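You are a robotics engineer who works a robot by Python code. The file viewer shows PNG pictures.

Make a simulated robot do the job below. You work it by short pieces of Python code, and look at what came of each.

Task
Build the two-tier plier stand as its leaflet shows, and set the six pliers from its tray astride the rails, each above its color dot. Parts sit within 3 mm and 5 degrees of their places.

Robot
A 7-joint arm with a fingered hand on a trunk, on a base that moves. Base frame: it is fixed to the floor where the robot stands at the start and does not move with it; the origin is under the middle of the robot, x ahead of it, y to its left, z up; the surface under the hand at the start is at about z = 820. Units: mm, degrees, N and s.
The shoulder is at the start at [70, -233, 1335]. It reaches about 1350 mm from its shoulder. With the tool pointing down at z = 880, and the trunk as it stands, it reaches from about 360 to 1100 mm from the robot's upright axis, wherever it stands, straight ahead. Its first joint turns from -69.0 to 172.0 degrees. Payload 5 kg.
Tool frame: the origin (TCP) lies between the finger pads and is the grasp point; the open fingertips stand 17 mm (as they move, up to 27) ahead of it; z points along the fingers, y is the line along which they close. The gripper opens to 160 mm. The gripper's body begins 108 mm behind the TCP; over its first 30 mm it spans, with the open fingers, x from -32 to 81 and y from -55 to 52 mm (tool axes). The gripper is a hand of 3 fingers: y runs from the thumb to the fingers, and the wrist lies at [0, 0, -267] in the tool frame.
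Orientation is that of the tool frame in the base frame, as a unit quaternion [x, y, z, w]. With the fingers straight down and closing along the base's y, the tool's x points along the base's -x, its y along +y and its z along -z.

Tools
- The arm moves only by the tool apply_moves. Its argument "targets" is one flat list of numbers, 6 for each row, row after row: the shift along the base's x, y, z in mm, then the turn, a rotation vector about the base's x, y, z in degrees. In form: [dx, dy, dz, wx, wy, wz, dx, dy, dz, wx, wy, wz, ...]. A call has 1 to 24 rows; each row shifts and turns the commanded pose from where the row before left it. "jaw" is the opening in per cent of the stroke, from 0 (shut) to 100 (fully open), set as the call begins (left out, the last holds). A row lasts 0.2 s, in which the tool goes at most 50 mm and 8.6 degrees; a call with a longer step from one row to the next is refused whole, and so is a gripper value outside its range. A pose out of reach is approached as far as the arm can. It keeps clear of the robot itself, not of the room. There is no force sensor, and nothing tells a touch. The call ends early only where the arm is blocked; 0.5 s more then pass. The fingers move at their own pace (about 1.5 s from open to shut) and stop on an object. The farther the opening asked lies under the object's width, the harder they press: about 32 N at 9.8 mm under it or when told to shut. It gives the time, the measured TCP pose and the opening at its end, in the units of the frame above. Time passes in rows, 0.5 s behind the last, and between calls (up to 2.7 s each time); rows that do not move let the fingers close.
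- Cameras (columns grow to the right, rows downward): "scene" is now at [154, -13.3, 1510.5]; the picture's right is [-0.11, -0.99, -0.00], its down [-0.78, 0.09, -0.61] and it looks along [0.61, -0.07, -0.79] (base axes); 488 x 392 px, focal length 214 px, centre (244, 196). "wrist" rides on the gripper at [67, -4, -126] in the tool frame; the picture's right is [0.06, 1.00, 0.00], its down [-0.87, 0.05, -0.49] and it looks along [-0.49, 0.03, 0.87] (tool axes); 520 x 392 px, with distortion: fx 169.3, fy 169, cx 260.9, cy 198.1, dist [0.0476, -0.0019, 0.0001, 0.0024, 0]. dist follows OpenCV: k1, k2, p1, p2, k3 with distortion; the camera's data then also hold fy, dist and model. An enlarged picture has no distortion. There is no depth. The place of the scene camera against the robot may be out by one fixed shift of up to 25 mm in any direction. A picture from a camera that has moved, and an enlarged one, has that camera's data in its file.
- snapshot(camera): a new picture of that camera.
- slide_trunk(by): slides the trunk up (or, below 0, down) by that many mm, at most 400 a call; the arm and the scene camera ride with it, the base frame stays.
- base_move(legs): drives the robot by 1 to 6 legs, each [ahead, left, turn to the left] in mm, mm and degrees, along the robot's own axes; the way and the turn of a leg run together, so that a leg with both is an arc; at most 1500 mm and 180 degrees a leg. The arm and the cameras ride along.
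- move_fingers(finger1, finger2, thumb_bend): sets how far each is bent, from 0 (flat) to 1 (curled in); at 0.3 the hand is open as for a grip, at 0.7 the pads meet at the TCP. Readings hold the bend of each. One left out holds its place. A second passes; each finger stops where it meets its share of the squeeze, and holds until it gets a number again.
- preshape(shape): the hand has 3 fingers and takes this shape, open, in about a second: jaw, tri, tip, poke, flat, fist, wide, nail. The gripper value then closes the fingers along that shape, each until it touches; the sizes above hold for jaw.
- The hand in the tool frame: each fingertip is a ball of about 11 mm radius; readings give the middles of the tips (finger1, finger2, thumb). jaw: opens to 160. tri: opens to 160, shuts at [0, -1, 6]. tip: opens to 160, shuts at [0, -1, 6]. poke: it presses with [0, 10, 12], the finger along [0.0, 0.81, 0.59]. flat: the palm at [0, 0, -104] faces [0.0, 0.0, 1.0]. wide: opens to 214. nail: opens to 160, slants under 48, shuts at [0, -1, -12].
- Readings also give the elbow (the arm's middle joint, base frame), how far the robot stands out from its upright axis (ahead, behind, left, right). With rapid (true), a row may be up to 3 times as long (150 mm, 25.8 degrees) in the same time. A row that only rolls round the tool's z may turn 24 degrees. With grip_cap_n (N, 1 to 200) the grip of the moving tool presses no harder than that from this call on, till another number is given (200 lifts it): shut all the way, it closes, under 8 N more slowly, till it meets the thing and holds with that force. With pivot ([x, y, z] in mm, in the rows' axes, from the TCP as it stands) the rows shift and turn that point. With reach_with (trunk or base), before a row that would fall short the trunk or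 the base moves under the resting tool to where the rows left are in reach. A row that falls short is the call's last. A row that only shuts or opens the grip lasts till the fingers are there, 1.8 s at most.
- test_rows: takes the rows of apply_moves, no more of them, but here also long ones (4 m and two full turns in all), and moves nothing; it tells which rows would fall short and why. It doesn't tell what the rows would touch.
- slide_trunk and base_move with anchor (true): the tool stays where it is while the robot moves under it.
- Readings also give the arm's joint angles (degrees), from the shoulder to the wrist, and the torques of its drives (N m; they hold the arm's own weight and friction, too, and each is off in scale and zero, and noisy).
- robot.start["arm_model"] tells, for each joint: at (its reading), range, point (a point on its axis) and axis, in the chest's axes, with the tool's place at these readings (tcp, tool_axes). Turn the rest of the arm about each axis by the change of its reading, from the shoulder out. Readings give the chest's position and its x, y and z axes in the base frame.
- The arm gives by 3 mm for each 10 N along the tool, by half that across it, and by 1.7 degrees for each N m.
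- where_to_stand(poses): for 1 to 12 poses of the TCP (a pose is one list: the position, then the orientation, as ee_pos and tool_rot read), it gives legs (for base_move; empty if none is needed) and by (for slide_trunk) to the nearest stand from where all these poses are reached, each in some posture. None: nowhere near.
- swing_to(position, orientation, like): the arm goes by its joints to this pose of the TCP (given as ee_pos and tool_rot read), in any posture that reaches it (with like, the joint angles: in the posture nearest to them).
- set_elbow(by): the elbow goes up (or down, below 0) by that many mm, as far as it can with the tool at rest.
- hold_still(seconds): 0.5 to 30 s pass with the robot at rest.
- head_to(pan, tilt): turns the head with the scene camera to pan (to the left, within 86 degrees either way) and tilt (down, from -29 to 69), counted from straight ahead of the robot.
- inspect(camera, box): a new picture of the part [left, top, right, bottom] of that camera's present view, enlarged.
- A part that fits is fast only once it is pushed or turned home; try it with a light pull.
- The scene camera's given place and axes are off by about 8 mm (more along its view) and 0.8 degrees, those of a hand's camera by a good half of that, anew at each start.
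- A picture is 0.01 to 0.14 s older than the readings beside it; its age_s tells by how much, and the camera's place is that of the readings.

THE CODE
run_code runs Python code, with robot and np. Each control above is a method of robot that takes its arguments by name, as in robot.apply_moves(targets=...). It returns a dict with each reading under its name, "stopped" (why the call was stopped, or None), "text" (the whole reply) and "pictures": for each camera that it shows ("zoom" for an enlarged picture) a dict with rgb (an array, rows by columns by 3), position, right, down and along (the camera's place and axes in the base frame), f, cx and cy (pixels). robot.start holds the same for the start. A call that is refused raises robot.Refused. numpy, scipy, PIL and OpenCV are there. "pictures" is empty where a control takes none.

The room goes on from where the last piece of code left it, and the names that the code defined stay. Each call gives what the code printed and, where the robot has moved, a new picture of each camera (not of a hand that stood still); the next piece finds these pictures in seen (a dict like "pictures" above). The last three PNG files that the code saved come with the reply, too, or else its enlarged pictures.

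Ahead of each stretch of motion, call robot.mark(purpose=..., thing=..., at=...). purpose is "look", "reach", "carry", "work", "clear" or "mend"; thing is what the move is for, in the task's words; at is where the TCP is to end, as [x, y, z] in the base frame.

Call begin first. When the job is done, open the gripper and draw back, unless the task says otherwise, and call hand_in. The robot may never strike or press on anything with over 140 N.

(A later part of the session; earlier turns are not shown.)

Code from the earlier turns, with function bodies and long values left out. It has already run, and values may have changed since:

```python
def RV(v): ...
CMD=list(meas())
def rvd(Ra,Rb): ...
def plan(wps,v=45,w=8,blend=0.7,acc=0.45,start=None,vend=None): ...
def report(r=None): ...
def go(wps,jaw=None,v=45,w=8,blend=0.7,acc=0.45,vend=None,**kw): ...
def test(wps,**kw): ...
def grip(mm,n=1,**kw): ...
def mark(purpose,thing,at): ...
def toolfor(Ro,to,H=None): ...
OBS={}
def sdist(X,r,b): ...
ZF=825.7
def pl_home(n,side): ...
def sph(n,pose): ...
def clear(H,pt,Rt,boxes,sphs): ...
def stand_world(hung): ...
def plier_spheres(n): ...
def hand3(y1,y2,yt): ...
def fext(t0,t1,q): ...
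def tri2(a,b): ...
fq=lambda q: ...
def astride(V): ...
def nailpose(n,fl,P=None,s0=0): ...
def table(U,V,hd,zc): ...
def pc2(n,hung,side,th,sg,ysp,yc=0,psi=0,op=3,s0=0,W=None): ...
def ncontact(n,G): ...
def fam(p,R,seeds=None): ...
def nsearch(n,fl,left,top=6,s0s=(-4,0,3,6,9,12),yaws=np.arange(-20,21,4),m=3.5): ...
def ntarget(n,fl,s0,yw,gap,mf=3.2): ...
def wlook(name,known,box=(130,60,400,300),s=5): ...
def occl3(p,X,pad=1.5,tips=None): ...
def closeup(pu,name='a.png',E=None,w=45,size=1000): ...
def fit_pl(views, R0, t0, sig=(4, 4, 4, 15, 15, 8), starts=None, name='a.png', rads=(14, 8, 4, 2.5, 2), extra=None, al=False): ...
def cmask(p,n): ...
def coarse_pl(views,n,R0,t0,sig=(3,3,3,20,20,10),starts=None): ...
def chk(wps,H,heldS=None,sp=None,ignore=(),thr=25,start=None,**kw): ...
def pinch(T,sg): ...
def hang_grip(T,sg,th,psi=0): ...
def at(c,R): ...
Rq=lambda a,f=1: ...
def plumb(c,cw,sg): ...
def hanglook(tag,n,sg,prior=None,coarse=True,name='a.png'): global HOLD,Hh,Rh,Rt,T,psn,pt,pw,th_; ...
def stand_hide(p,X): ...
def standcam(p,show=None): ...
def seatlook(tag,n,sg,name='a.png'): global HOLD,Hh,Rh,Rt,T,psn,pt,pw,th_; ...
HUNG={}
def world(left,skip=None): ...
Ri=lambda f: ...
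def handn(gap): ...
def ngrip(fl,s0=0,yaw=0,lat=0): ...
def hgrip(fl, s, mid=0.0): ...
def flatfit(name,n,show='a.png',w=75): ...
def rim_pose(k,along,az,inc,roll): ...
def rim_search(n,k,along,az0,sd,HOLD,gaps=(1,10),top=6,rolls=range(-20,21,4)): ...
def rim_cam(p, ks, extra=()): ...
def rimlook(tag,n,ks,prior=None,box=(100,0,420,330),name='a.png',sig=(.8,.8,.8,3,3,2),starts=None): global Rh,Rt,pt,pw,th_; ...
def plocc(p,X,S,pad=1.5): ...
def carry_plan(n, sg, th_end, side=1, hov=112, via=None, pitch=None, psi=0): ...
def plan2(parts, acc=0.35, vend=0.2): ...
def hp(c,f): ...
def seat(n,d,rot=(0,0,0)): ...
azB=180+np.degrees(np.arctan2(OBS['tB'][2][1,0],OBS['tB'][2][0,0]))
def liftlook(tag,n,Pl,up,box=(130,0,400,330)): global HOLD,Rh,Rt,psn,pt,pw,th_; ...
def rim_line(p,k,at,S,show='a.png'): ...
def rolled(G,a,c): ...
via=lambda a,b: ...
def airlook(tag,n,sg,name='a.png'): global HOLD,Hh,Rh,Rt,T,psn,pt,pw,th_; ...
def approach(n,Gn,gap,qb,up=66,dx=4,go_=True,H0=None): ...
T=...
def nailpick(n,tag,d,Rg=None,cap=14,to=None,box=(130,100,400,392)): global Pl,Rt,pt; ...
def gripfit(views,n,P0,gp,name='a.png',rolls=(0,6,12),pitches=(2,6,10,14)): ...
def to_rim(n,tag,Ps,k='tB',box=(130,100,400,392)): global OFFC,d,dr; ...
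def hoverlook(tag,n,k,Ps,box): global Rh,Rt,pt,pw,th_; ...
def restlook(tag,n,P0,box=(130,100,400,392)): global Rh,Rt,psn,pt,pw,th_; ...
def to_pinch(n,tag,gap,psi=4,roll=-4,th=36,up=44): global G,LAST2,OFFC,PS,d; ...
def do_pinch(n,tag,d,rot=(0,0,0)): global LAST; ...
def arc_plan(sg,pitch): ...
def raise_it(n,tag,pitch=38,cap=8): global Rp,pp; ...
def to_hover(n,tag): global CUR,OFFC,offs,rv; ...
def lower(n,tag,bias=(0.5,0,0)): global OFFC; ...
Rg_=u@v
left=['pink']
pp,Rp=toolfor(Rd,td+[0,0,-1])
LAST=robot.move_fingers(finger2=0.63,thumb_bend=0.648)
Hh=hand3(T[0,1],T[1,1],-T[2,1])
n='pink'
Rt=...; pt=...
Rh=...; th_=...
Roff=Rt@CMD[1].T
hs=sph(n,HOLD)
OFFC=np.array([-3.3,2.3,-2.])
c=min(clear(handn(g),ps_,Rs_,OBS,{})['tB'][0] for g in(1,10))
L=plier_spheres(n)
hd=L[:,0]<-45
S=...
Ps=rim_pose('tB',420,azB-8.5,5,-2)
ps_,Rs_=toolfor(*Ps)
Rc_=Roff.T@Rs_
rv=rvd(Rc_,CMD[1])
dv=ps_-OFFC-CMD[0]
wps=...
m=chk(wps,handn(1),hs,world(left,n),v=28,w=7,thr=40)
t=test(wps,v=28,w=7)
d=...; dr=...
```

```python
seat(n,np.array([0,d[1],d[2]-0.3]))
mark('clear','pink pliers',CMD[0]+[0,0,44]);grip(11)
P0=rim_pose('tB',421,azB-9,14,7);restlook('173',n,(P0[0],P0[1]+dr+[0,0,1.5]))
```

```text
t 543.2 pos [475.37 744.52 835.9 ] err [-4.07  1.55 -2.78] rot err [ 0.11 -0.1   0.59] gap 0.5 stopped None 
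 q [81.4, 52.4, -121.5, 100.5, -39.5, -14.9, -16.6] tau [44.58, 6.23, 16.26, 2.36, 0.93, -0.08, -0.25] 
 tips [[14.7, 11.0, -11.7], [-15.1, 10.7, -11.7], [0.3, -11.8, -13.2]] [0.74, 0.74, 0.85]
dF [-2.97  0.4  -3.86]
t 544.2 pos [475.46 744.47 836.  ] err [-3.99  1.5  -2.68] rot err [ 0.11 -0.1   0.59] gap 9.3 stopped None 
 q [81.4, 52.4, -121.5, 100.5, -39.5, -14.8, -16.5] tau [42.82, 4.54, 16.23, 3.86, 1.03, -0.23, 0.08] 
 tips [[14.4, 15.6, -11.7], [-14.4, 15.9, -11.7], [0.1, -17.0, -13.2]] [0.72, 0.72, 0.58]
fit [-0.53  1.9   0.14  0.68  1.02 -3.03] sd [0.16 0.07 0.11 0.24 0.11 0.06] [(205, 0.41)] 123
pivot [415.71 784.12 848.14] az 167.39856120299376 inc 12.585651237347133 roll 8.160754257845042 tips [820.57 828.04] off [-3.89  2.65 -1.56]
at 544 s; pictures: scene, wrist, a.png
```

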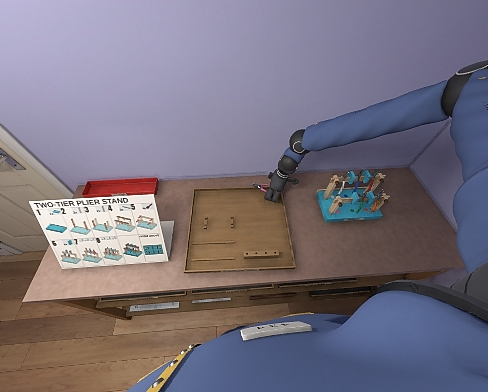

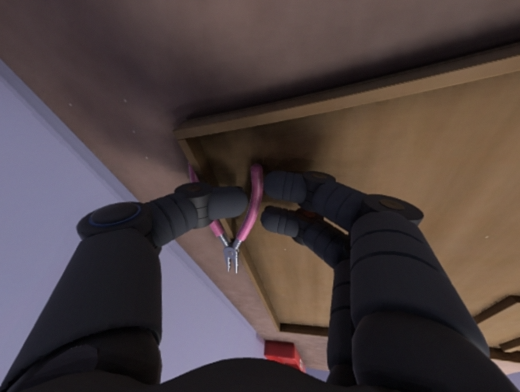

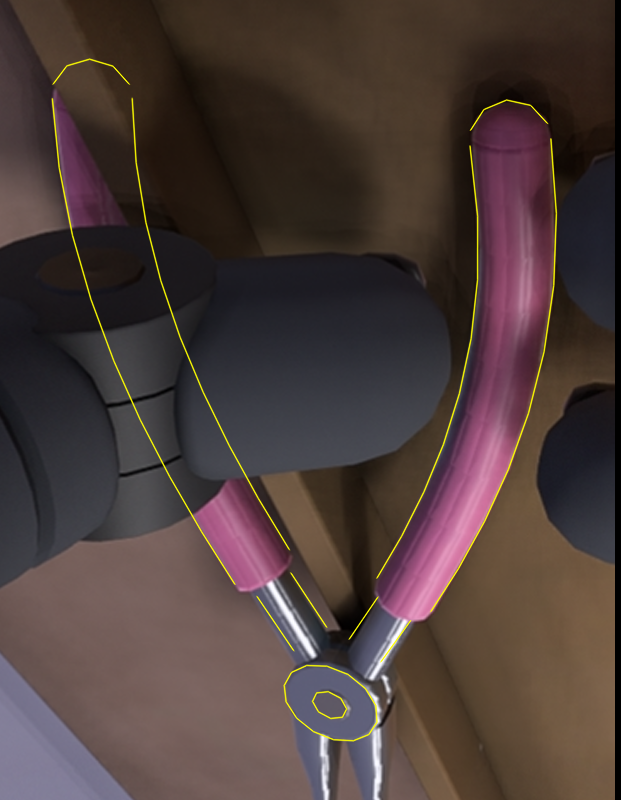

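```python
sw=stand_world(list(HUNG));sh=pl_home('pink',1)[1]
Ro_=Rp.copy();po_=pp+[0,0,1]-pl_home('orange',1)[1]+sh
for nm,(p_,R_) in {'green-like':(np.array([855.5,610.1,978.1])+sh-pl_home('green',1)[1],Rg_),'orange-like':(po_,Ro_)}.items():
    print(nm,R_[:,2])
    for ys in(55,60.5,69):
        print(ys,list(clear(hand3(ys,14,16),p_,R_,*sw).items())[:4],list(clear(hand3(ys,24,24),p_,R_,*sw).items())[:3])
```

```text
green-like [-0.34  0.08 -0.94]
55 [('sdiv-1-1', (9.6, 2)), ('srail-1', (12.6, 3)), ('white', (22.1, 13)), ('sdiv-11', (22.7, 13))] [('sdiv-1-1', (11.4, 2)), ('srail-1', (17.7, 3)), ('white', (18.8, 13))]
60.5 [('sdiv-1-1', (9.6, 2)), ('srail-1', (12.6, 3)), ('white', (22.1, 13)), ('sdiv-11', (22.7, 13))] [('sdiv-1-1', (11.4, 2)), ('srail-1', (17.7, 3)), ('white', (18.8, 13))]
69 [('sdiv-1-1', (9.6, 2)), ('srail-1', (12.6, 3)), ('white', (22.1, 13)), ('sdiv-11', (22.7, 13))] [('sdiv-1-1', (11.4, 2)), ('srail-1', (17.7, 3)), ('white', (18.8, 13))]
orange-like [-0.47 -0.03 -0.88]
55 [('sdiv-1-1', (5.0, 2)), ('srail-1', (8.4, 2)), ('white', (13.7, 13)), ('post-1-1', (15.2, 43))] [('sdiv-1-1', (7.1, 1)), ('white', (10.0, 13)), ('srail-1', (14.2, 2))]
60.5 [('sdiv-1-1', (5.0, 2)), ('srail-1', (8.4, 2)), ('white', (13.7, 13)), ('post-1-1', (15.2, 43))] [('sdiv-1-1', (7.9, 2)), ('white', (10.0, 13)), ('srail-1', (14.2, 2))]
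69 [('sdiv-1-1', (5.0, 2)), ('srail-1', (8.4, 2)), ('white', (13.7, 13)), ('post-1-1', (15.2, 43))] [('sdiv-1-1', (7.9, 2)), ('white', (10.0, 13)), ('srail-1', (14.2, 2))]
at 544 s; pictures: none, as the robot has not moved
```

```python
ok=to_pinch(n,'174',99);print(ok,d)
```

```text
(9, [84, 22, -127, 72, -74, 4, -43]) [('tB', (9.9, 2)), ('bench', (10.6, 43)), ('trayfloor', (11.1, 42)), ('wall', (28.8, 33))]
9 rows; nearest (mm,row,part): {'trayfloor': (25.5, 0.25, 41), 'bench': (26.6, 9, 43), 'wall': (28.8, 9, 33), 'tB': (32.9, 0.25, 3), 'pink': (34.8, 2.75, 3)}
3 rows; nearest (mm,row,part): {'tB': (6.2, 0.25, 3), 'pink': (6.7, 0.25, 1), 'trayfloor': (10.5, 0.25, 1), 'bench': (16.1, 0.25, 1)}
10 rows: every row is in reach
fingertips at the last pose, as now bent (base frame): [[890.0, 47.0, 876.0], [867.0, 63.0, 866.0], [899.0, 80.0, 864.0]]
t 547.0 pos [417.2  788.06 880.3 ] err [-5.76  1.2  -3.36] rot err [-0.37  0.06  0.14] gap 99.5 stopped None 
 q [88.1, 21.4, -130.2, 76.0, -73.2, 6.7, -40.2] tau [59.7, 0.21, 10.2, -3.18, -1.36, -0.24, 0.15] 
 tips [[14.2, 59.8, 6.9], [-15.1, 60.8, 6.9], [0.2, -61.7, 5.6]] [0.45, 0.45, 0.45]
t 548.3 pos [417.29 788.01 880.5 ] err [-5.67  1.15 -3.16] rot err [-0.39  0.06  0.25] gap 72.3 stopped None 
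 q [88.1, 21.4, -130.2, 76.0, -73.2, 6.6, -40.1] tau [57.5, 0.06, 11.73, -3.95, -1.51, -0.06, 0.1] 
 tips [[14.2, 59.8, 6.9], [-14.9, 33.1, 7.4], [0.5, -26.1, 4.8]] [0.45, 0.59, 0.63]
fit [-1.8  -0.35  0.39 -1.79 -0.88  0.29] sd [0.06 0.08 0.27 0.16 0.17 0.05] [(298, 0.41)] 181
off [-5.61  1.61 -2.77] pivot [413.91 783.76 848.54] to go [ -0.11  -1.55 -24.25] [ 2.22  0.37 -0.56] 
tips [[-33.5, 43.3, 49.8], [-2.8, 34.1, 26.7], [13.0, -24.9, 22.2]]
True [ -0.11  -1.55 -24.25]
at 548 s; pictures: scene, wrist, a.png
```

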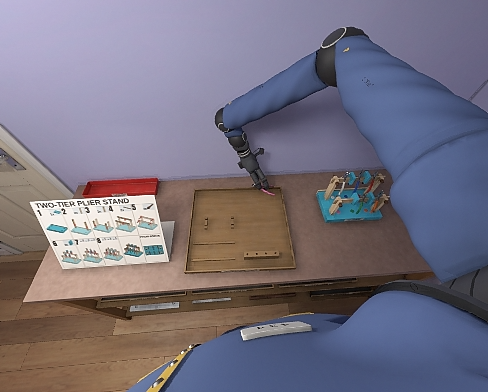

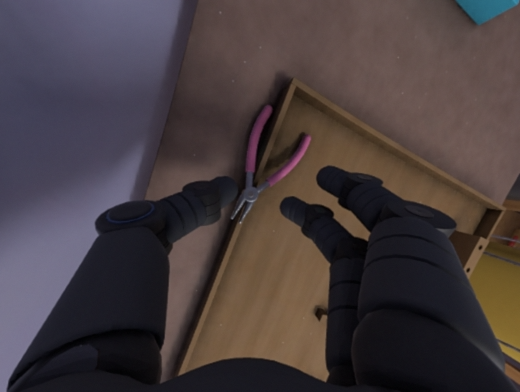

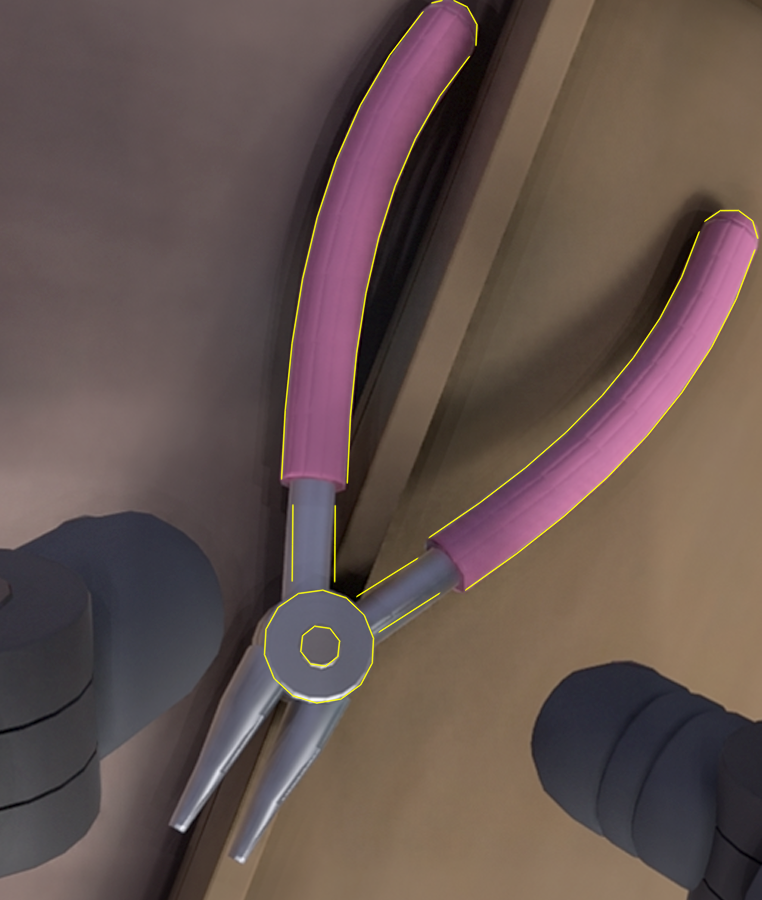

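```python
ok=do_pinch(n,'175',d+[0,0,-0.5],(1.2,0,-0.6));print(ok)
```

```text
t 549.7 pos [417.5  784.58 856.7 ] err [-5.36 -0.74 -2.2 ] rot err [-0.15  0.04  0.29] gap 70.6 stopped None 
 q [86.3, 21.1, -130.3, 75.1, -71.9, 4.9, -38.9] tau [57.57, 0.59, 12.47, -1.28, -1.16, -0.06, 0.06] 
 tips [[14.2, 59.8, 6.9], [-14.9, 23.3, 6.3], [-0.1, -24.2, 5.2]] [0.45, 0.64, 0.64]
fit [ 0.55  1.45  0.8  -0.28 -0.49 -0.09] sd [0.05 0.09 0.26 0.15 0.18 0.05] [(285, 0.46)] 170
off [-5.34  2.26 -1.83] pivot [414.47 785.22 849.33] to go [0.35 0.74 0.35] [ 1.31  0.8  -0.26] 
tips [[-39.2, 43.2, 25.1], [-3.8, 25.0, 0.7], [6.5, -23.6, -1.6]]
t 551.0 pos [417.55 784.66 856.6 ] err [-5.3  -0.65 -2.3 ] rot err [-0.15  0.04  0.29] gap 62.9 stopped None 
 q [86.3, 21.1, -130.3, 75.1, -71.9, 4.9, -38.9] tau [56.27, 2.26, 12.88, -1.19, -1.34, -0.06, -0.11] 
 tips [[14.2, 59.8, 6.9], [-15.3, 12.4, 5.8], [-0.1, -16.5, 4.2]] [0.45, 0.69, 0.67]
fit [-0.48 -0.25 -0.3  -4.26  1.39 -0.22] sd [0.06 0.08 0.26 0.13 0.17 0.05] [(276, 0.34)] 176
off [-5.27  2.42 -1.92] pivot [413.99 784.97 849.03] to go [-0.47 -0.27  0.45] [ 5.03 -1.49 -1.29] 
tips [[-40.4, 40.6, 27.6], [0.9, 15.3, -0.3], [3.5, -17.3, 0.2]]
True
at 551 s; pictures: scene, wrist, b.png, a.png
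```

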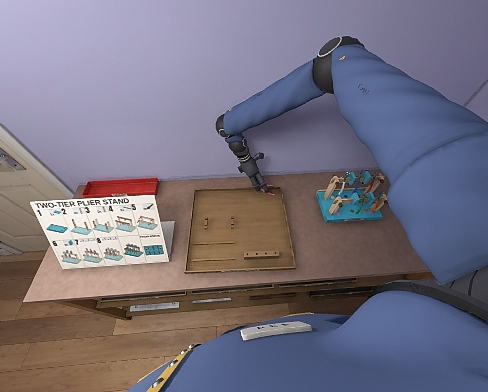

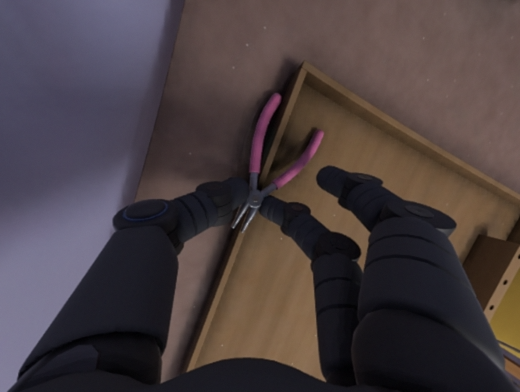

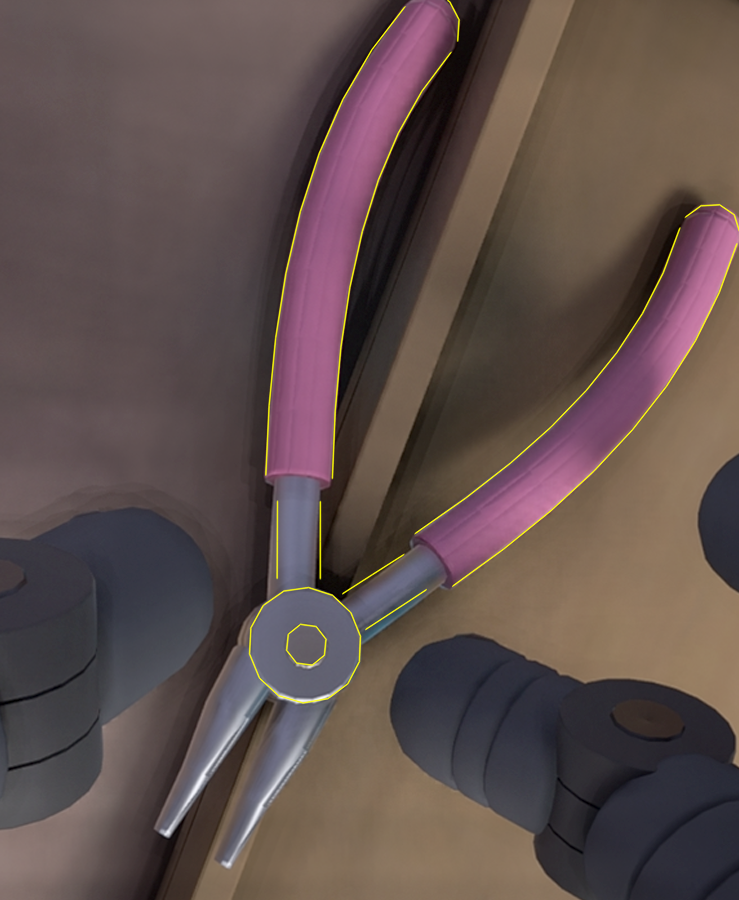

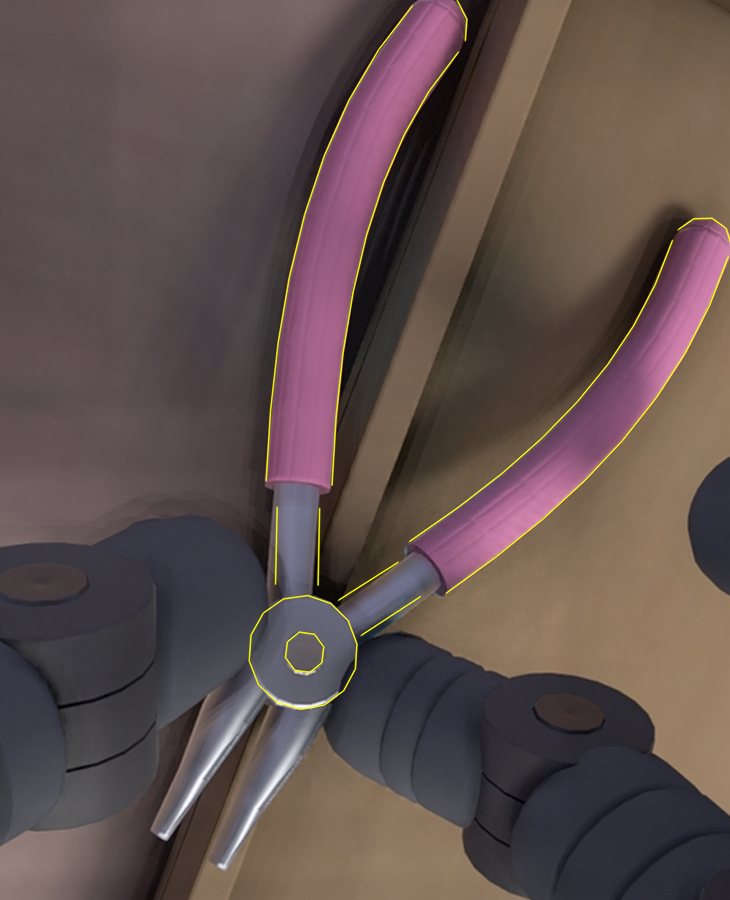

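```python
raise_it(n,'176')
```

```text
10 rows; nearest (mm,row,part): {'tB': (2.6, 0.25, 2), 'trayfloor': (10.2, 0.25, 42), 'bench': (14.4, 0.25, 43), 'wall': (34.9, 0.25, 33)}
10 rows: every row is in reach
fingertips at the last pose, as now bent (base frame): [[897.0, -71.0, 960.0], [903.0, -17.0, 972.0], [933.0, -4.0, 973.0]]
t 553.4 pos [504.05 774.   975.1 ] err [-4.52  0.49 -2.85] rot err [ 0.11 -0.15  0.4 ] gap 63.8 stopped None 
 q [94.2, 56.7, -122.4, 99.1, -48.8, 6.3, -53.9] tau [44.38, -2.98, 18.43, 1.21, 0.93, 0.46, 0.03] 
 tips [[14.2, 59.8, 6.9], [-14.8, 12.4, 5.8], [0.3, -17.9, 5.4]] [0.45, 0.69, 0.67]
localize s176 10 specks [ 1.11  2.71 -1.14] [ 0.01 -0.06  0.01] med px 0.10
coarse [ 0.86 -2.06 -1.72 -1.48 16.91 -0.28] 11.4
fit [-1.35  1.16  1.84  0.2   0.61 -0.97] sd [0.1  0.05 0.1  0.12 0.08 0.05] [(277, 0.35), (164, 0.79)] 262
pivot [495.57 774.8  969.81] off plumb (pitch, in-plane) 17.54313151255771 2.426034469002999 
pinch [[1.3, 16.0, 1.3], [2.2, -17.8, 0.6]]
[785.95 612.74 967.56] [-0.54 -0.01 -0.84] (39, [29, 90, -62, 99, -45, 26, -94]) (38, [0, 102, -35, 106, -37, 32, -86]) [('sdiv-1-1', (6.4, 2)), ('srail-1', (7.2, 2)), ('sdiv-11', (8.4, 13))] [ 3.43 17.4   7.96]
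at 553 s; pictures: scene, wrist, a.png
```

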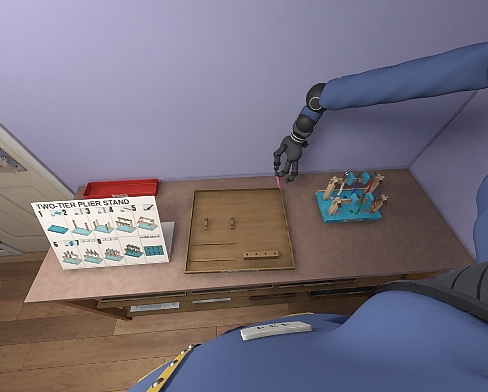

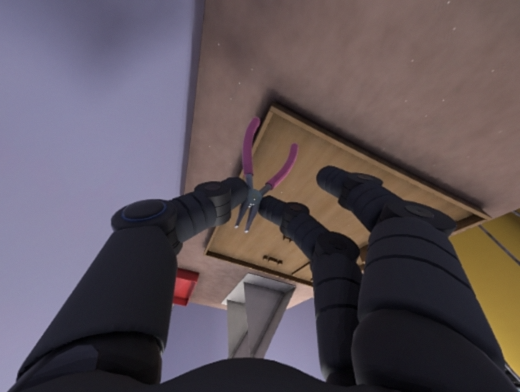

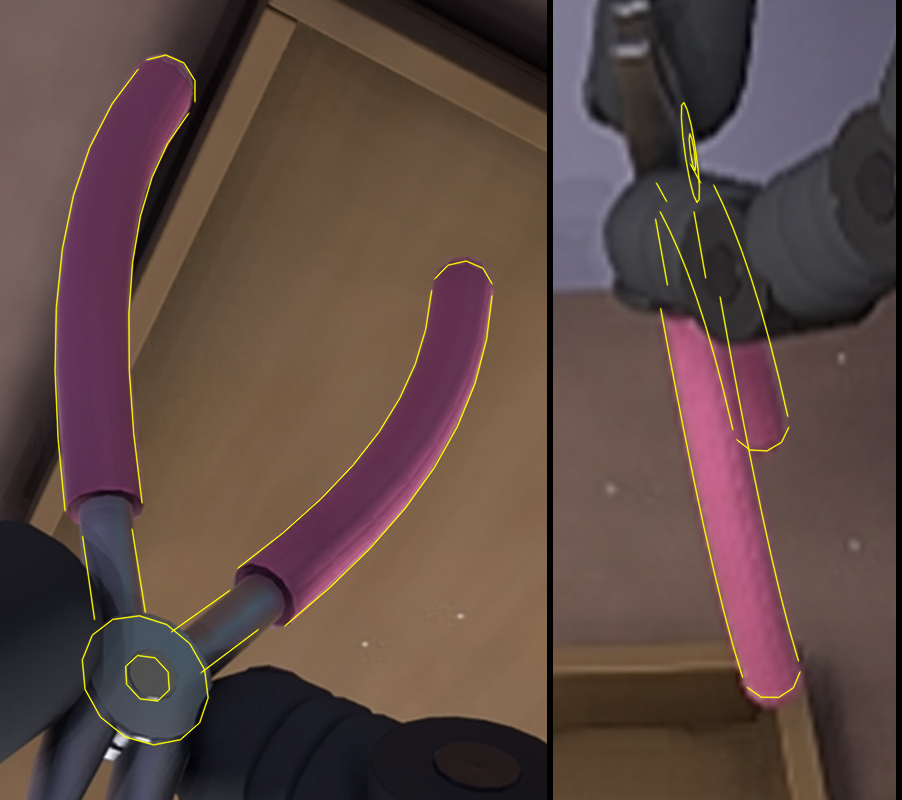

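```python
left=[];sw=stand_world(list(HUNG))
c1=clear(Hh,pp,Rp,*sw);c2=clear(hand3(59.8,24,24),pp,Rp,*sw);print(list(c1.items())[:9]);print(list(c2.items())[:9])
if min(v[0] for v in c2.values())>3: to_hover(n,'177')
```

```text
[('sdiv-1-1', (6.4, 2)), ('srail-1', (7.2, 2)), ('sdiv-11', (8.4, 13)), ('white', (14.2, 13)), ('post-1-1', (15.9, 43)), ('spin0', (19.5, 42)), ('green', (21.8, 1)), ('sdiv1-1', (27.3, 11)), ('red', (27.8, 31))]
[('sdiv-11', (7.8, 13)), ('sdiv-1-1', (10.4, 2)), ('white', (10.8, 13)), ('srail-1', (13.0, 3)), ('post-1-1', (16.1, 43)), ('spin0', (21.4, 43)), ('green', (21.8, 1)), ('srail1', (26.2, 13)), ('sdiv1-1', (27.3, 11))]
13 rows; nearest (mm,row,part): {'spin2': (17.3, 10.5, 99), 'sdiv-1-1': (24.5, 13, 99), 'srail-1': (29.3, 13, 99), 'post-1-1': (29.3, 11.25, 99), 'spin0': (30.4, 11.5, 99), 'post-11': (32.0, 10.25, 99), 'h_white': (32.7, 13, 99), 'srail1': (39.9, 9.5, 99)}
13 rows: every row is in reach
fingertips at the last pose, as now bent (base frame): [[914.0, -392.0, 1043.0], [915.0, -343.0, 1070.0], [943.0, -324.0, 1072.0]]
t 556.6 pos [ 785.23  612.57 1070.1 ] err [-4.05  1.43 -3.63] rot err [ 0.14 -0.11  0.25] gap 61.2 stopped None 
 q [101.2, 96.7, -117.1, 106.0, -61.5, 23.8, -92.9] tau [15.11, -10.46, 18.68, 2.82, 1.25, 0.66, 0.02] 
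 tips [[14.2, 59.8, 6.9], [-15.1, 13.4, 7.1], [-0.6, -15.2, 5.1]] [0.45, 0.68, 0.68]
localize s177 6 specks [ 0.97  2.39 -0.5 ] [ 0.02 -0.06  0.01] med px 0.14
coarse [ 1.08 -7.15 -1.19 -1.14 -0.67  6.43] 139.2
fit [ 1.25  4.82  0.1  -1.89  1.11 -2.9 ] sd [0.1  0.07 0.07 0.12 0.09 0.06] [(261, 0.91), (268, 0.55)] 242
off [-5.13  2.59 -3.35] pivot [ 776.07  609.41 1066.98] to home [  -0.51    1.27 -101.75] [-3.5   0.11  3.38] 
pinch [[2.1, 14.7, -0.7], [2.2, -17.4, -2.1]]
at 557 s; pictures: scene, wrist, a.png
```

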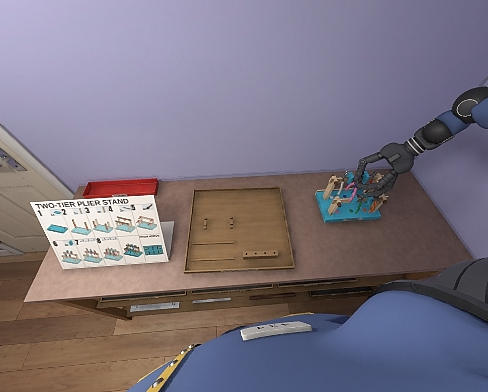

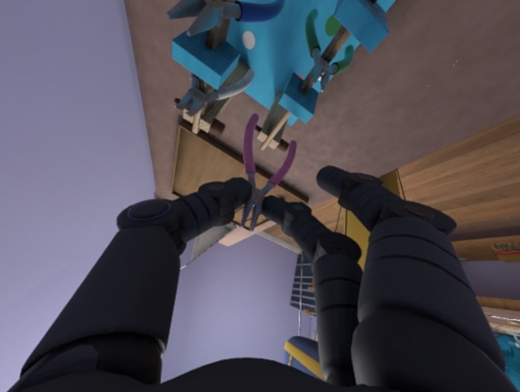

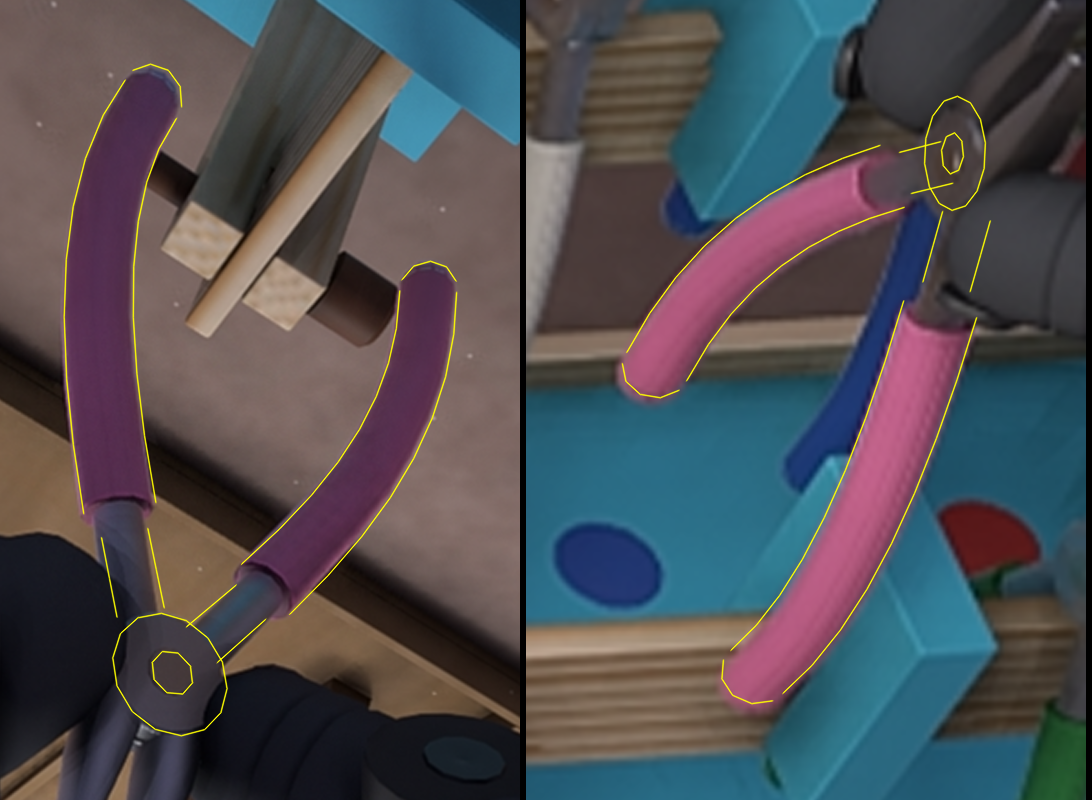

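```python
lower(n,'178',bias=(0.5,0,-0.8))
```

```text
6 rows; nearest (mm,row,part): {'sdiv-1-1': (8.1, 6, 2), 'h_white': (8.2, 6, 13), 'sdiv-11': (11.2, 6, 13), 'srail-1': (12.0, 6, 42), 'post-1-1': (17.0, 6, 43), 'spin0': (18.8, 6, 43), 'h_red': (19.4, 6, 31), 'h_green': (23.4, 6, 1)}
t 558.4 pos [783.14 615.65 977.5 ] err [-5.01  2.03 -2.61] rot err [ 0.29 -0.22  0.44] gap 61.2 stopped None 
 q [92.2, 88.9, -121.8, 98.6, -52.2, 27.2, -96.3] tau [18.41, -1.15, 16.23, 1.21, 0.91, 0.75, -0.08] 
 tips [[14.2, 59.8, 6.9], [-15.1, 13.4, 7.1], [-0.6, -15.2, 5.1]] [0.45, 0.68, 0.68]
standcam wrist (np.float64(170.21521832337282), array([ 0.26,  0.12, -0.9 , -0.18,  0.11, -0.14]), 246, np.float64(0.28185253720753073))
localize s178 7 specks [ 1.03  2.76 -0.34] [ 0.01 -0.04  0.01] med px 0.15
standcam scene (np.float64(1318.8270845780949), array([ 0.57,  0.62, -0.18, -0.05,  0.03, -0.  ]), 1633, np.float64(0.21640253016944358))
fit [-2.   -0.41 -0.74 -0.13  0.24  0.11] sd [0.13 0.1  0.1  0.18 0.12 0.08] [(155, 0.61), (177, 0.13)] 215
off [-2.95  1.99 -2.5 ] pivot [775.45 610.17 973.7 ] to home [ 0.12  0.52 -8.46] [-0.51  0.56 -0.3 ] 
pinch [[2.8, 14.3, 1.3], [2.9, -17.8, -0.1]]
at 558 s; pictures: scene, wrist, a.png
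```

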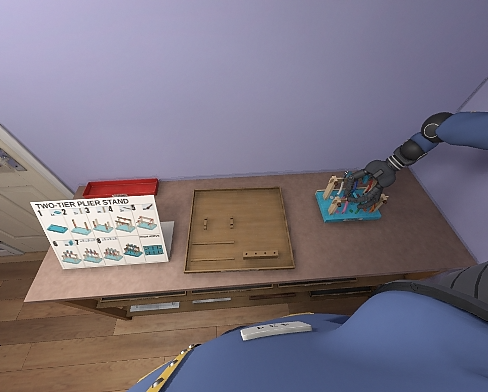

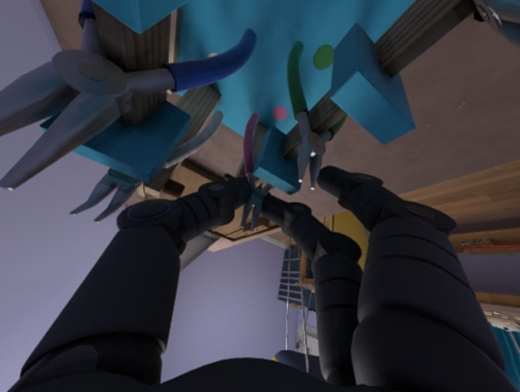

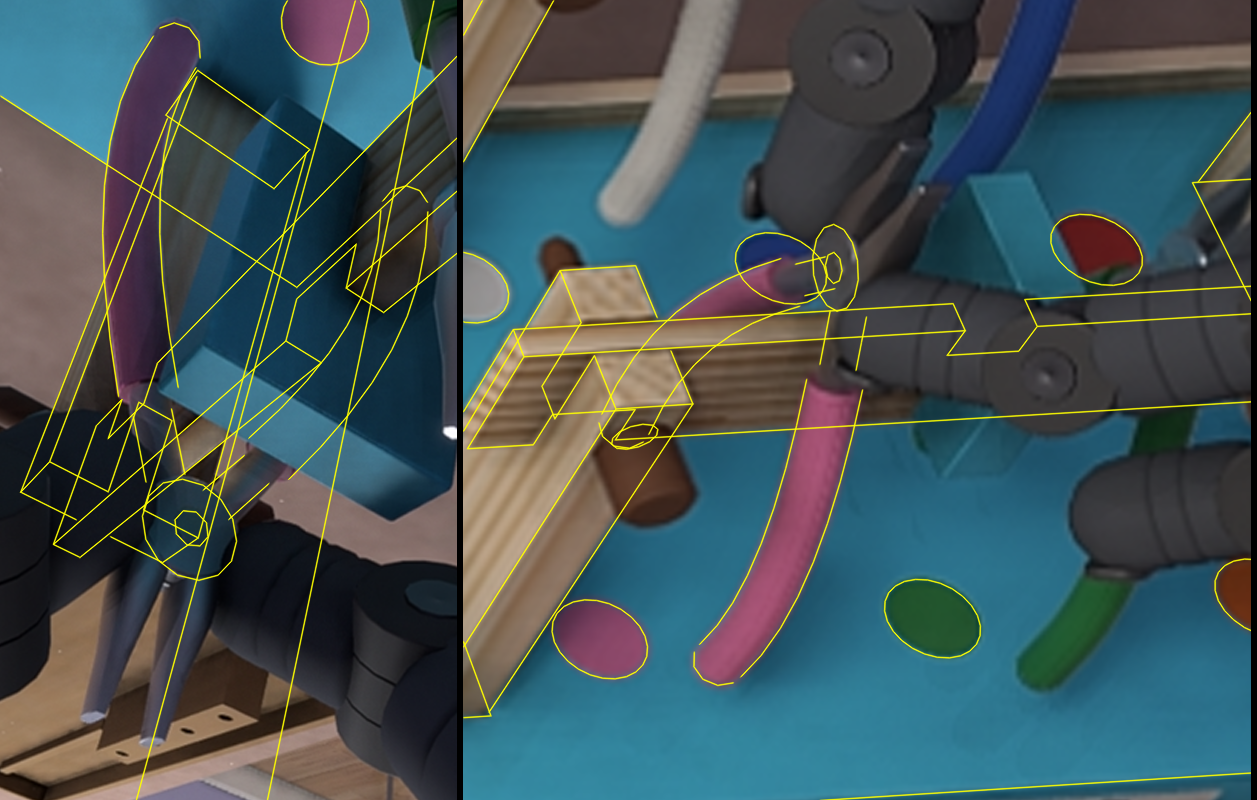

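```python
dd=np.array([0.0,0.4,-9.6]);sw=stand_world(list(HUNG))
cs=[clear(hand3(59.8,y2,yt),pt+dd,Rt,*sw) for y2,yt in((13.4,15.2),(24,22),(24,24.5))]
for c in cs: print(list(c.items())[:7])
if min(v[0] for v in cs[0].values())>2.5: seat(n,dd);seatlook('179',n,1)
```

```text
[('sdiv-1-1', (3.3, 2)), ('sdiv-11', (6.4, 13)), ('srail-1', (6.6, 2)), ('white', (9.2, 13)), ('red', (14.1, 31)), ('post-1-1', (15.1, 43)), ('green', (18.4, 1))]
[('white', (5.3, 13)), ('sdiv-11', (6.5, 13)), ('sdiv-1-1', (6.6, 2)), ('srail-1', (13.0, 2)), ('red', (14.1, 31)), ('post-1-1', (14.7, 43)), ('green', (18.4, 1))]
[('white', (4.0, 13)), ('sdiv-1-1', (6.6, 2)), ('sdiv-11', (6.7, 13)), ('srail-1', (13.0, 2)), ('red', (14.1, 31)), ('post-1-1', (15.3, 43)), ('green', (18.4, 1))]
t 559.6 pos [782.63 614.08 967.  ] err [-5.52  0.06 -3.51] rot err [ 0.29 -0.22  0.44] gap 61.2 stopped None 
 q [91.3, 88.3, -122.1, 98.2, -50.9, 27.2, -96.1] tau [19.4, -0.76, 17.37, 1.71, 1.18, 0.83, 0.02] 
 tips [[14.2, 59.8, 6.9], [-15.1, 13.4, 7.1], [-0.6, -15.2, 5.1]] [0.45, 0.68, 0.68]
dF [ 0.08 -0.58 -1.5 ]
standcam wrist (np.float64(158.95828008087983), array([-0.28, -0.89, -0.7 , -0.29,  0.21, -0.3 ]), 213, np.float64(0.214120320613109))
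localize s179 7 specks [ 1.15  2.75 -0.24] [ 0.01 -0.04  0.01] med px 0.12
standcam scene (np.float64(1278.9957207398668), array([ 0.51,  0.11, -0.55, -0.02,  0.03, -0.  ]), 1597, np.float64(0.21610743919410197))
fit [ 0.56  0.54  0.02 -0.66 -0.13 -0.28] sd [0.13 0.1  0.11 0.17 0.11 0.08] [(131, 0.37), (160, 0.11)] 219
off [-4.    1.98 -1.84] pivot [774.96 611.1  964.77] to home [ 0.6  -0.42  0.47] [-0.24  0.51  0.35] 
pinch [[2.7, 14.8, 0.9], [3.0, -17.2, -0.9]]
at 560 s; pictures: scene, wrist, a.png
```

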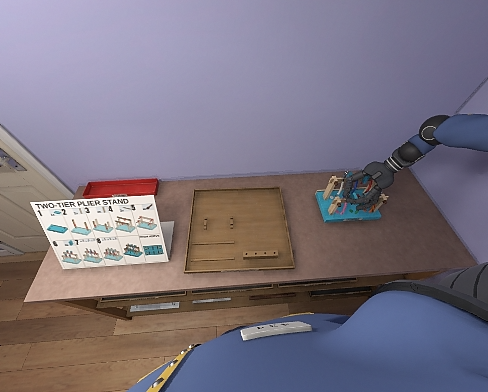

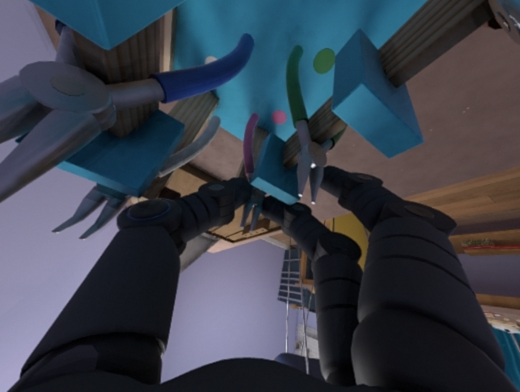

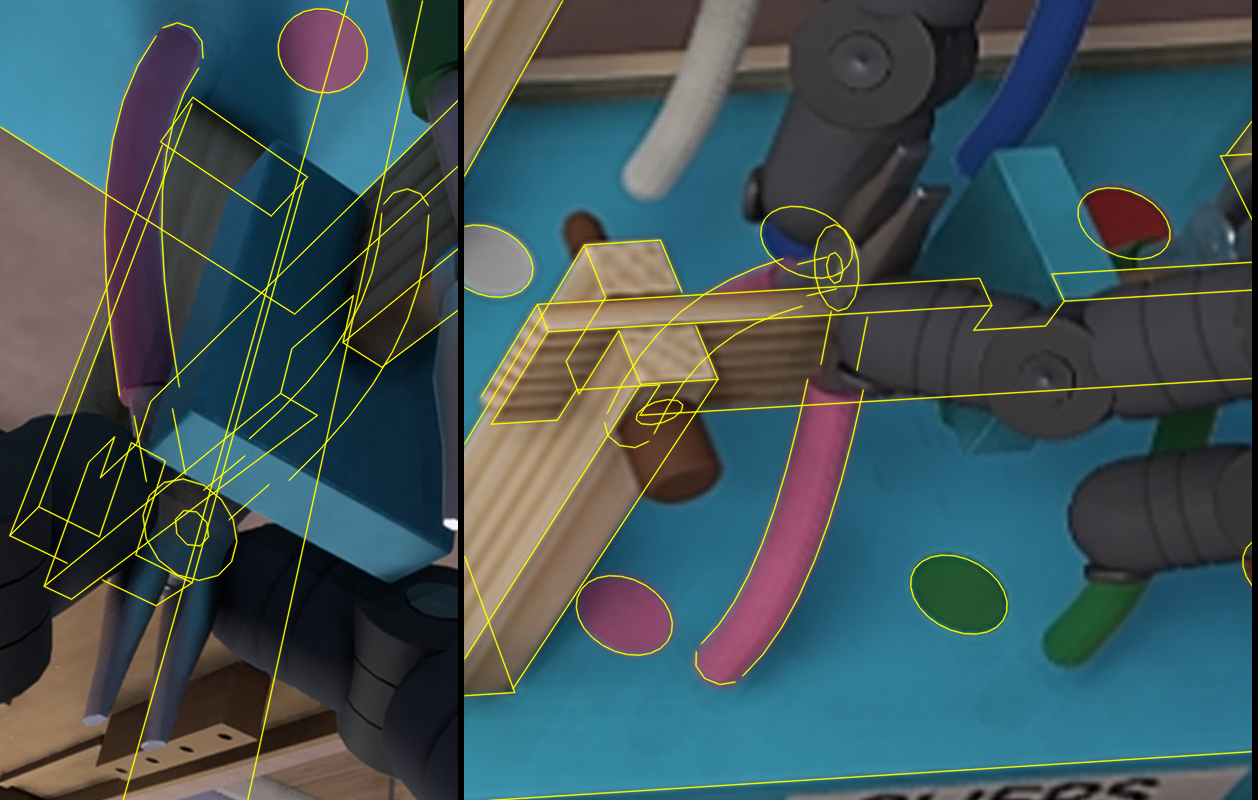

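```python
t0=LAST['joint torques'];go([(CMD[0]+[0.4,-0.65,-0.95],CMD[1])],v=2,vend=0.3);print(fext(t0,LAST['joint torques'],LAST['joint angles']));seatlook('180',n,1)
```

```text
t 560.1 pos [784.43 613.55 967.8 ] err [-4.12  0.18 -1.76] rot err [ 0.29 -0.22  0.44] gap 61.2 stopped None 
 q [91.3, 88.4, -122.2, 98.1, -50.8, 27.2, -96.2] tau [18.62, -0.53, 15.57, 2.52, 0.67, 0.69, -0.09] 
 tips [[14.2, 59.8, 6.9], [-15.1, 13.4, 7.1], [-0.6, -15.2, 5.1]] [0.45, 0.68, 0.68]
[0.41 1.41 2.18]
standcam wrist (np.float64(143.86265603003207), array([ 0.55,  0.84, -0.54, -0.24,  0.07, -0.08]), 242, np.float64(0.37625325748870375))
localize s180 7 specks [ 1.12  2.78 -0.27] [ 0.02 -0.04  0.01] med px 0.12
standcam scene (np.float64(1365.259346574321), array([ 1.22, -2.68, -0.68,  0.1 ,  0.05,  0.07]), 1762, np.float64(0.2364609917538496))
fit [ 0.25 -0.2   0.75 -0.11 -0.67  0.33] sd [0.12 0.12 0.1  0.16 0.11 0.09] [(126, 0.36), (169, 0.14)] 222
off [-4.16  1.94 -1.99] pivot [775.42 610.24 964.44] to home [0.14 0.44 0.8 ] [-0.62 -0.32  0.61] 
pinch [[2.1, 14.6, 0.7], [2.1, -17.5, -1.2]]
at 560 s; pictures: scene, wrist, a.png
```

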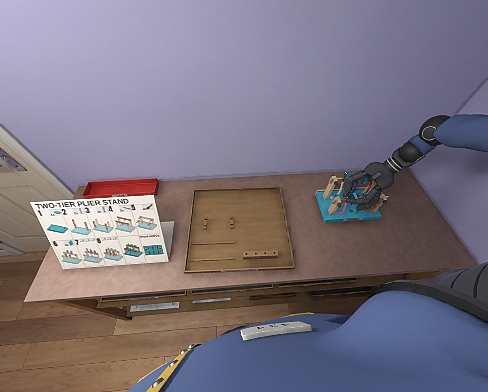

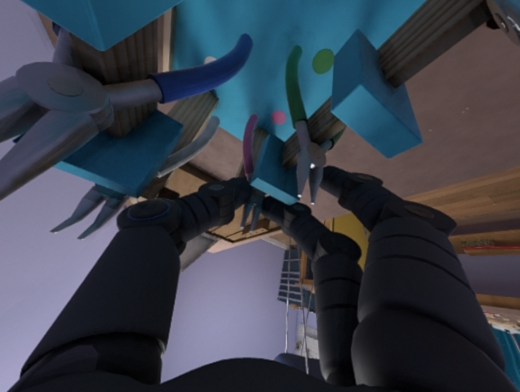

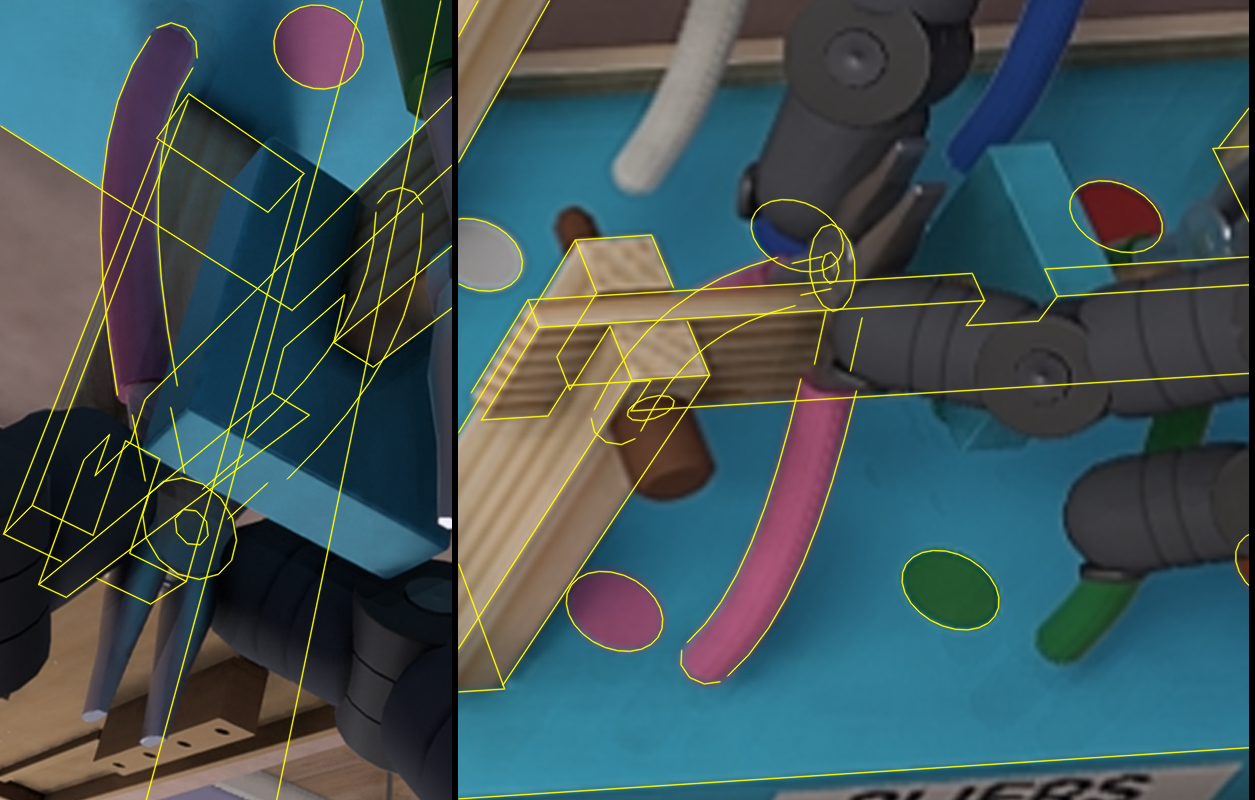

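```python
mark('clear','pink pliers',CMD[0]+[15,-5,110])
LAST=robot.move_fingers(finger2=0.63,thumb_bend=0.652);report()
HUNG[n]=(Rh,th_);CUR=None;seatlook('181',n,1);HUNG[n]=(Rh,th_);print(T);Hh=hand3(T[0,1],T[1,1],-T[2,1])
```

```text
t 561.0 pos [783.61 614.88 967.6 ] err [-4.94  1.51 -1.96] rot err [ 0.29 -0.22  0.44] gap 68.5 stopped None 
 q [91.2, 88.3, -122.2, 98.1, -50.7, 27.3, -96.2] tau [20.36, 0.2, 16.42, 3.0, 0.6, 1.01, -0.06] 
 tips [[14.2, 59.8, 6.9], [-14.9, 24.3, 5.9], [-0.3, -21.8, 4.7]] [0.45, 0.63, 0.65]
standcam wrist (np.float64(156.7724439920913), array([-1.05, -0.8 , -0.58, -0.24,  0.33, -0.15]), 225, np.float64(0.2783890280747137))
localize s181 7 specks [ 1.15  2.74 -0.25] [ 0.02 -0.03  0.01] med px 0.14
standcam scene (np.float64(1311.0906082481597), array([ 0.65,  0.27, -0.34, -0.03,  0.04, -0.  ]), 1617, np.float64(0.2118903917146296))
fit [-0.14  0.66 -0.03  0.35  0.09 -0.56] sd [0.11 0.09 0.09 0.16 0.1  0.06] [(145, 0.29), (185, 0.14)] 237
off [-3.69  2.25 -2.43] pivot [775.28 610.9  964.41] to home [ 0.28 -0.22  0.82] [-0.06 -0.23  0.26] 
pinch [[0.2, 24.3, 7.0], [3.3, -22.9, -3.1]]
[[ 14.2  59.8   6.9]
 [-14.9  24.3   5.9]
 [ -0.3 -21.8   4.7]]
at 561 s; pictures: scene, wrist, a.png
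```

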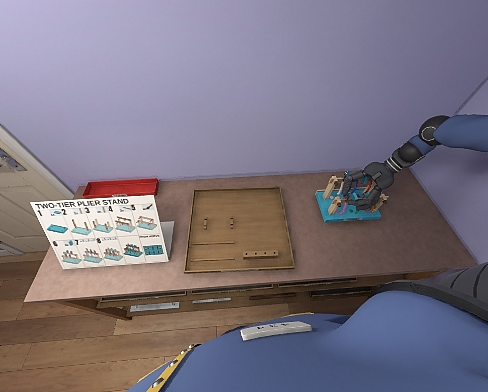

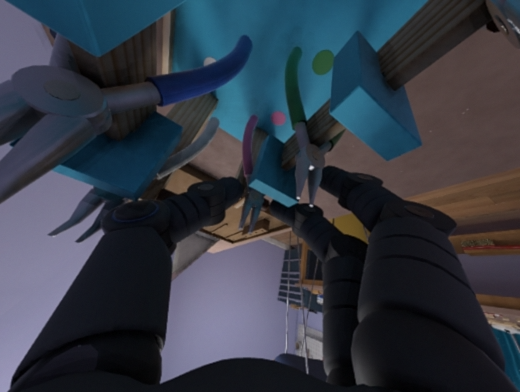

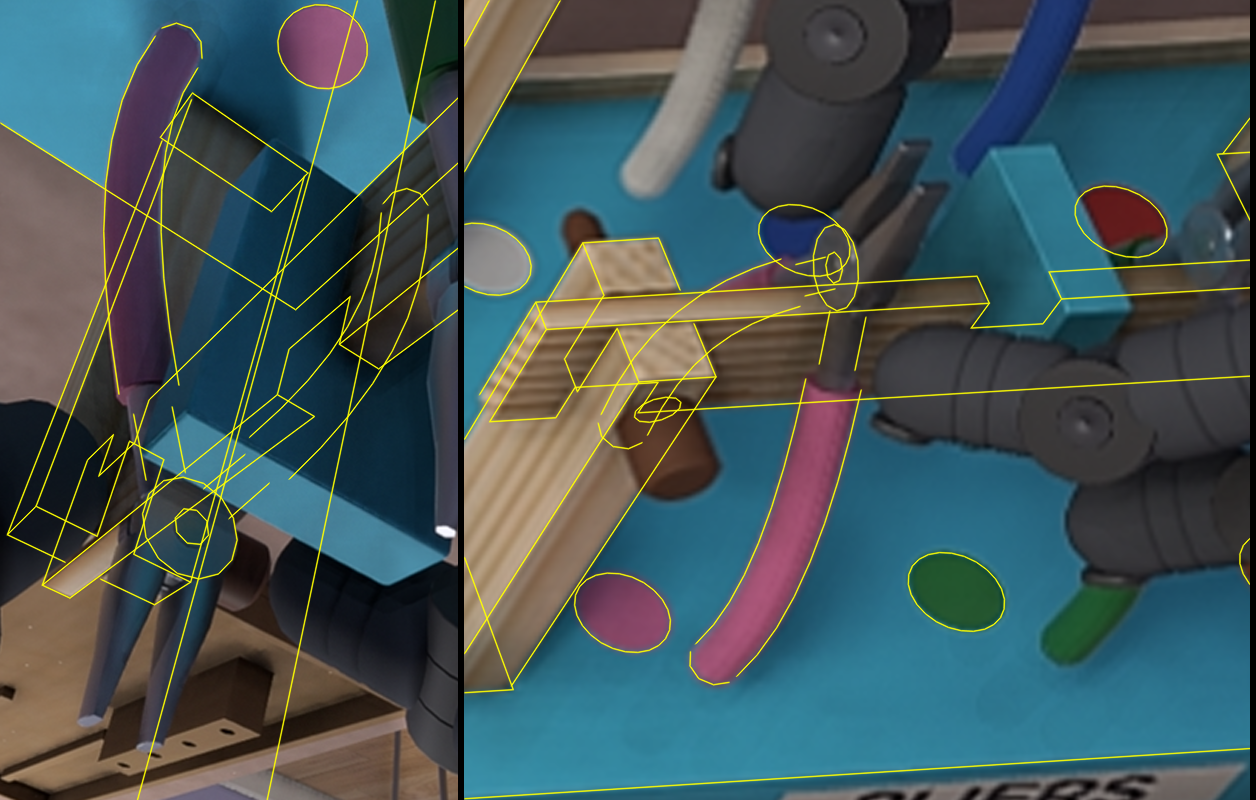

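```python
OFFC=pt-CMD[0];p1=CMD[0]+[6,-3,60];p2=CMD[0]+[22,-10,125];p3=np.array([985,555,1165.])
wps=[(p1,CMD[1]),(p2,CMD[1]),(p3,CMD[1])]
m1=chk(wps[:2],Hh,None,world([]));m2=chk(wps[2:],hand3(91,91,92),None,world([]),start=wps[1],thr=60);t=test(wps)
rows,P,R=plan(wps,vend=0.35);zs=[round(p[2]-CMD[0][2]) for p in P];print(len(rows),zs)
cut=next(i for i,z in enumerate(zs) if z>=120)+1;print(cut)
```

```text
5 rows; nearest (mm,row,part): {'h_pink': (4.7, 1.25, 3), 'h_white': (5.7, 0.25, 13), 'sdiv-11': (7.2, 0.25, 13), 'sdiv-1-1': (7.5, 0.25, 2), 'srail-1': (14.4, 0.25, 3), 'spin0': (15.6, 0.25, 43), 'post-1-1': (15.8, 0.25, 43), 'h_red': (16.5, 0.25, 31), 'h_green': (20.8, 0.25, 1), 'srail1': (22.7, 0.25, 13), 'sdiv1-1': (23.7, 0.25, 11), 'spin2': (23.8, 0.25, 13)}
6 rows; nearest (mm,row,part): {}
9 rows: every row is in reach
fingertips at the last pose, as now bent (base frame): [[972.0, -590.0, 1137.0], [966.0, -550.0, 1160.0], [1000.0, -516.0, 1163.0]]
10 [18, 53, 92, 125, 141, 155, 170, 183, 192, 195]
4
at 561 s; pictures: scene, wrist
```

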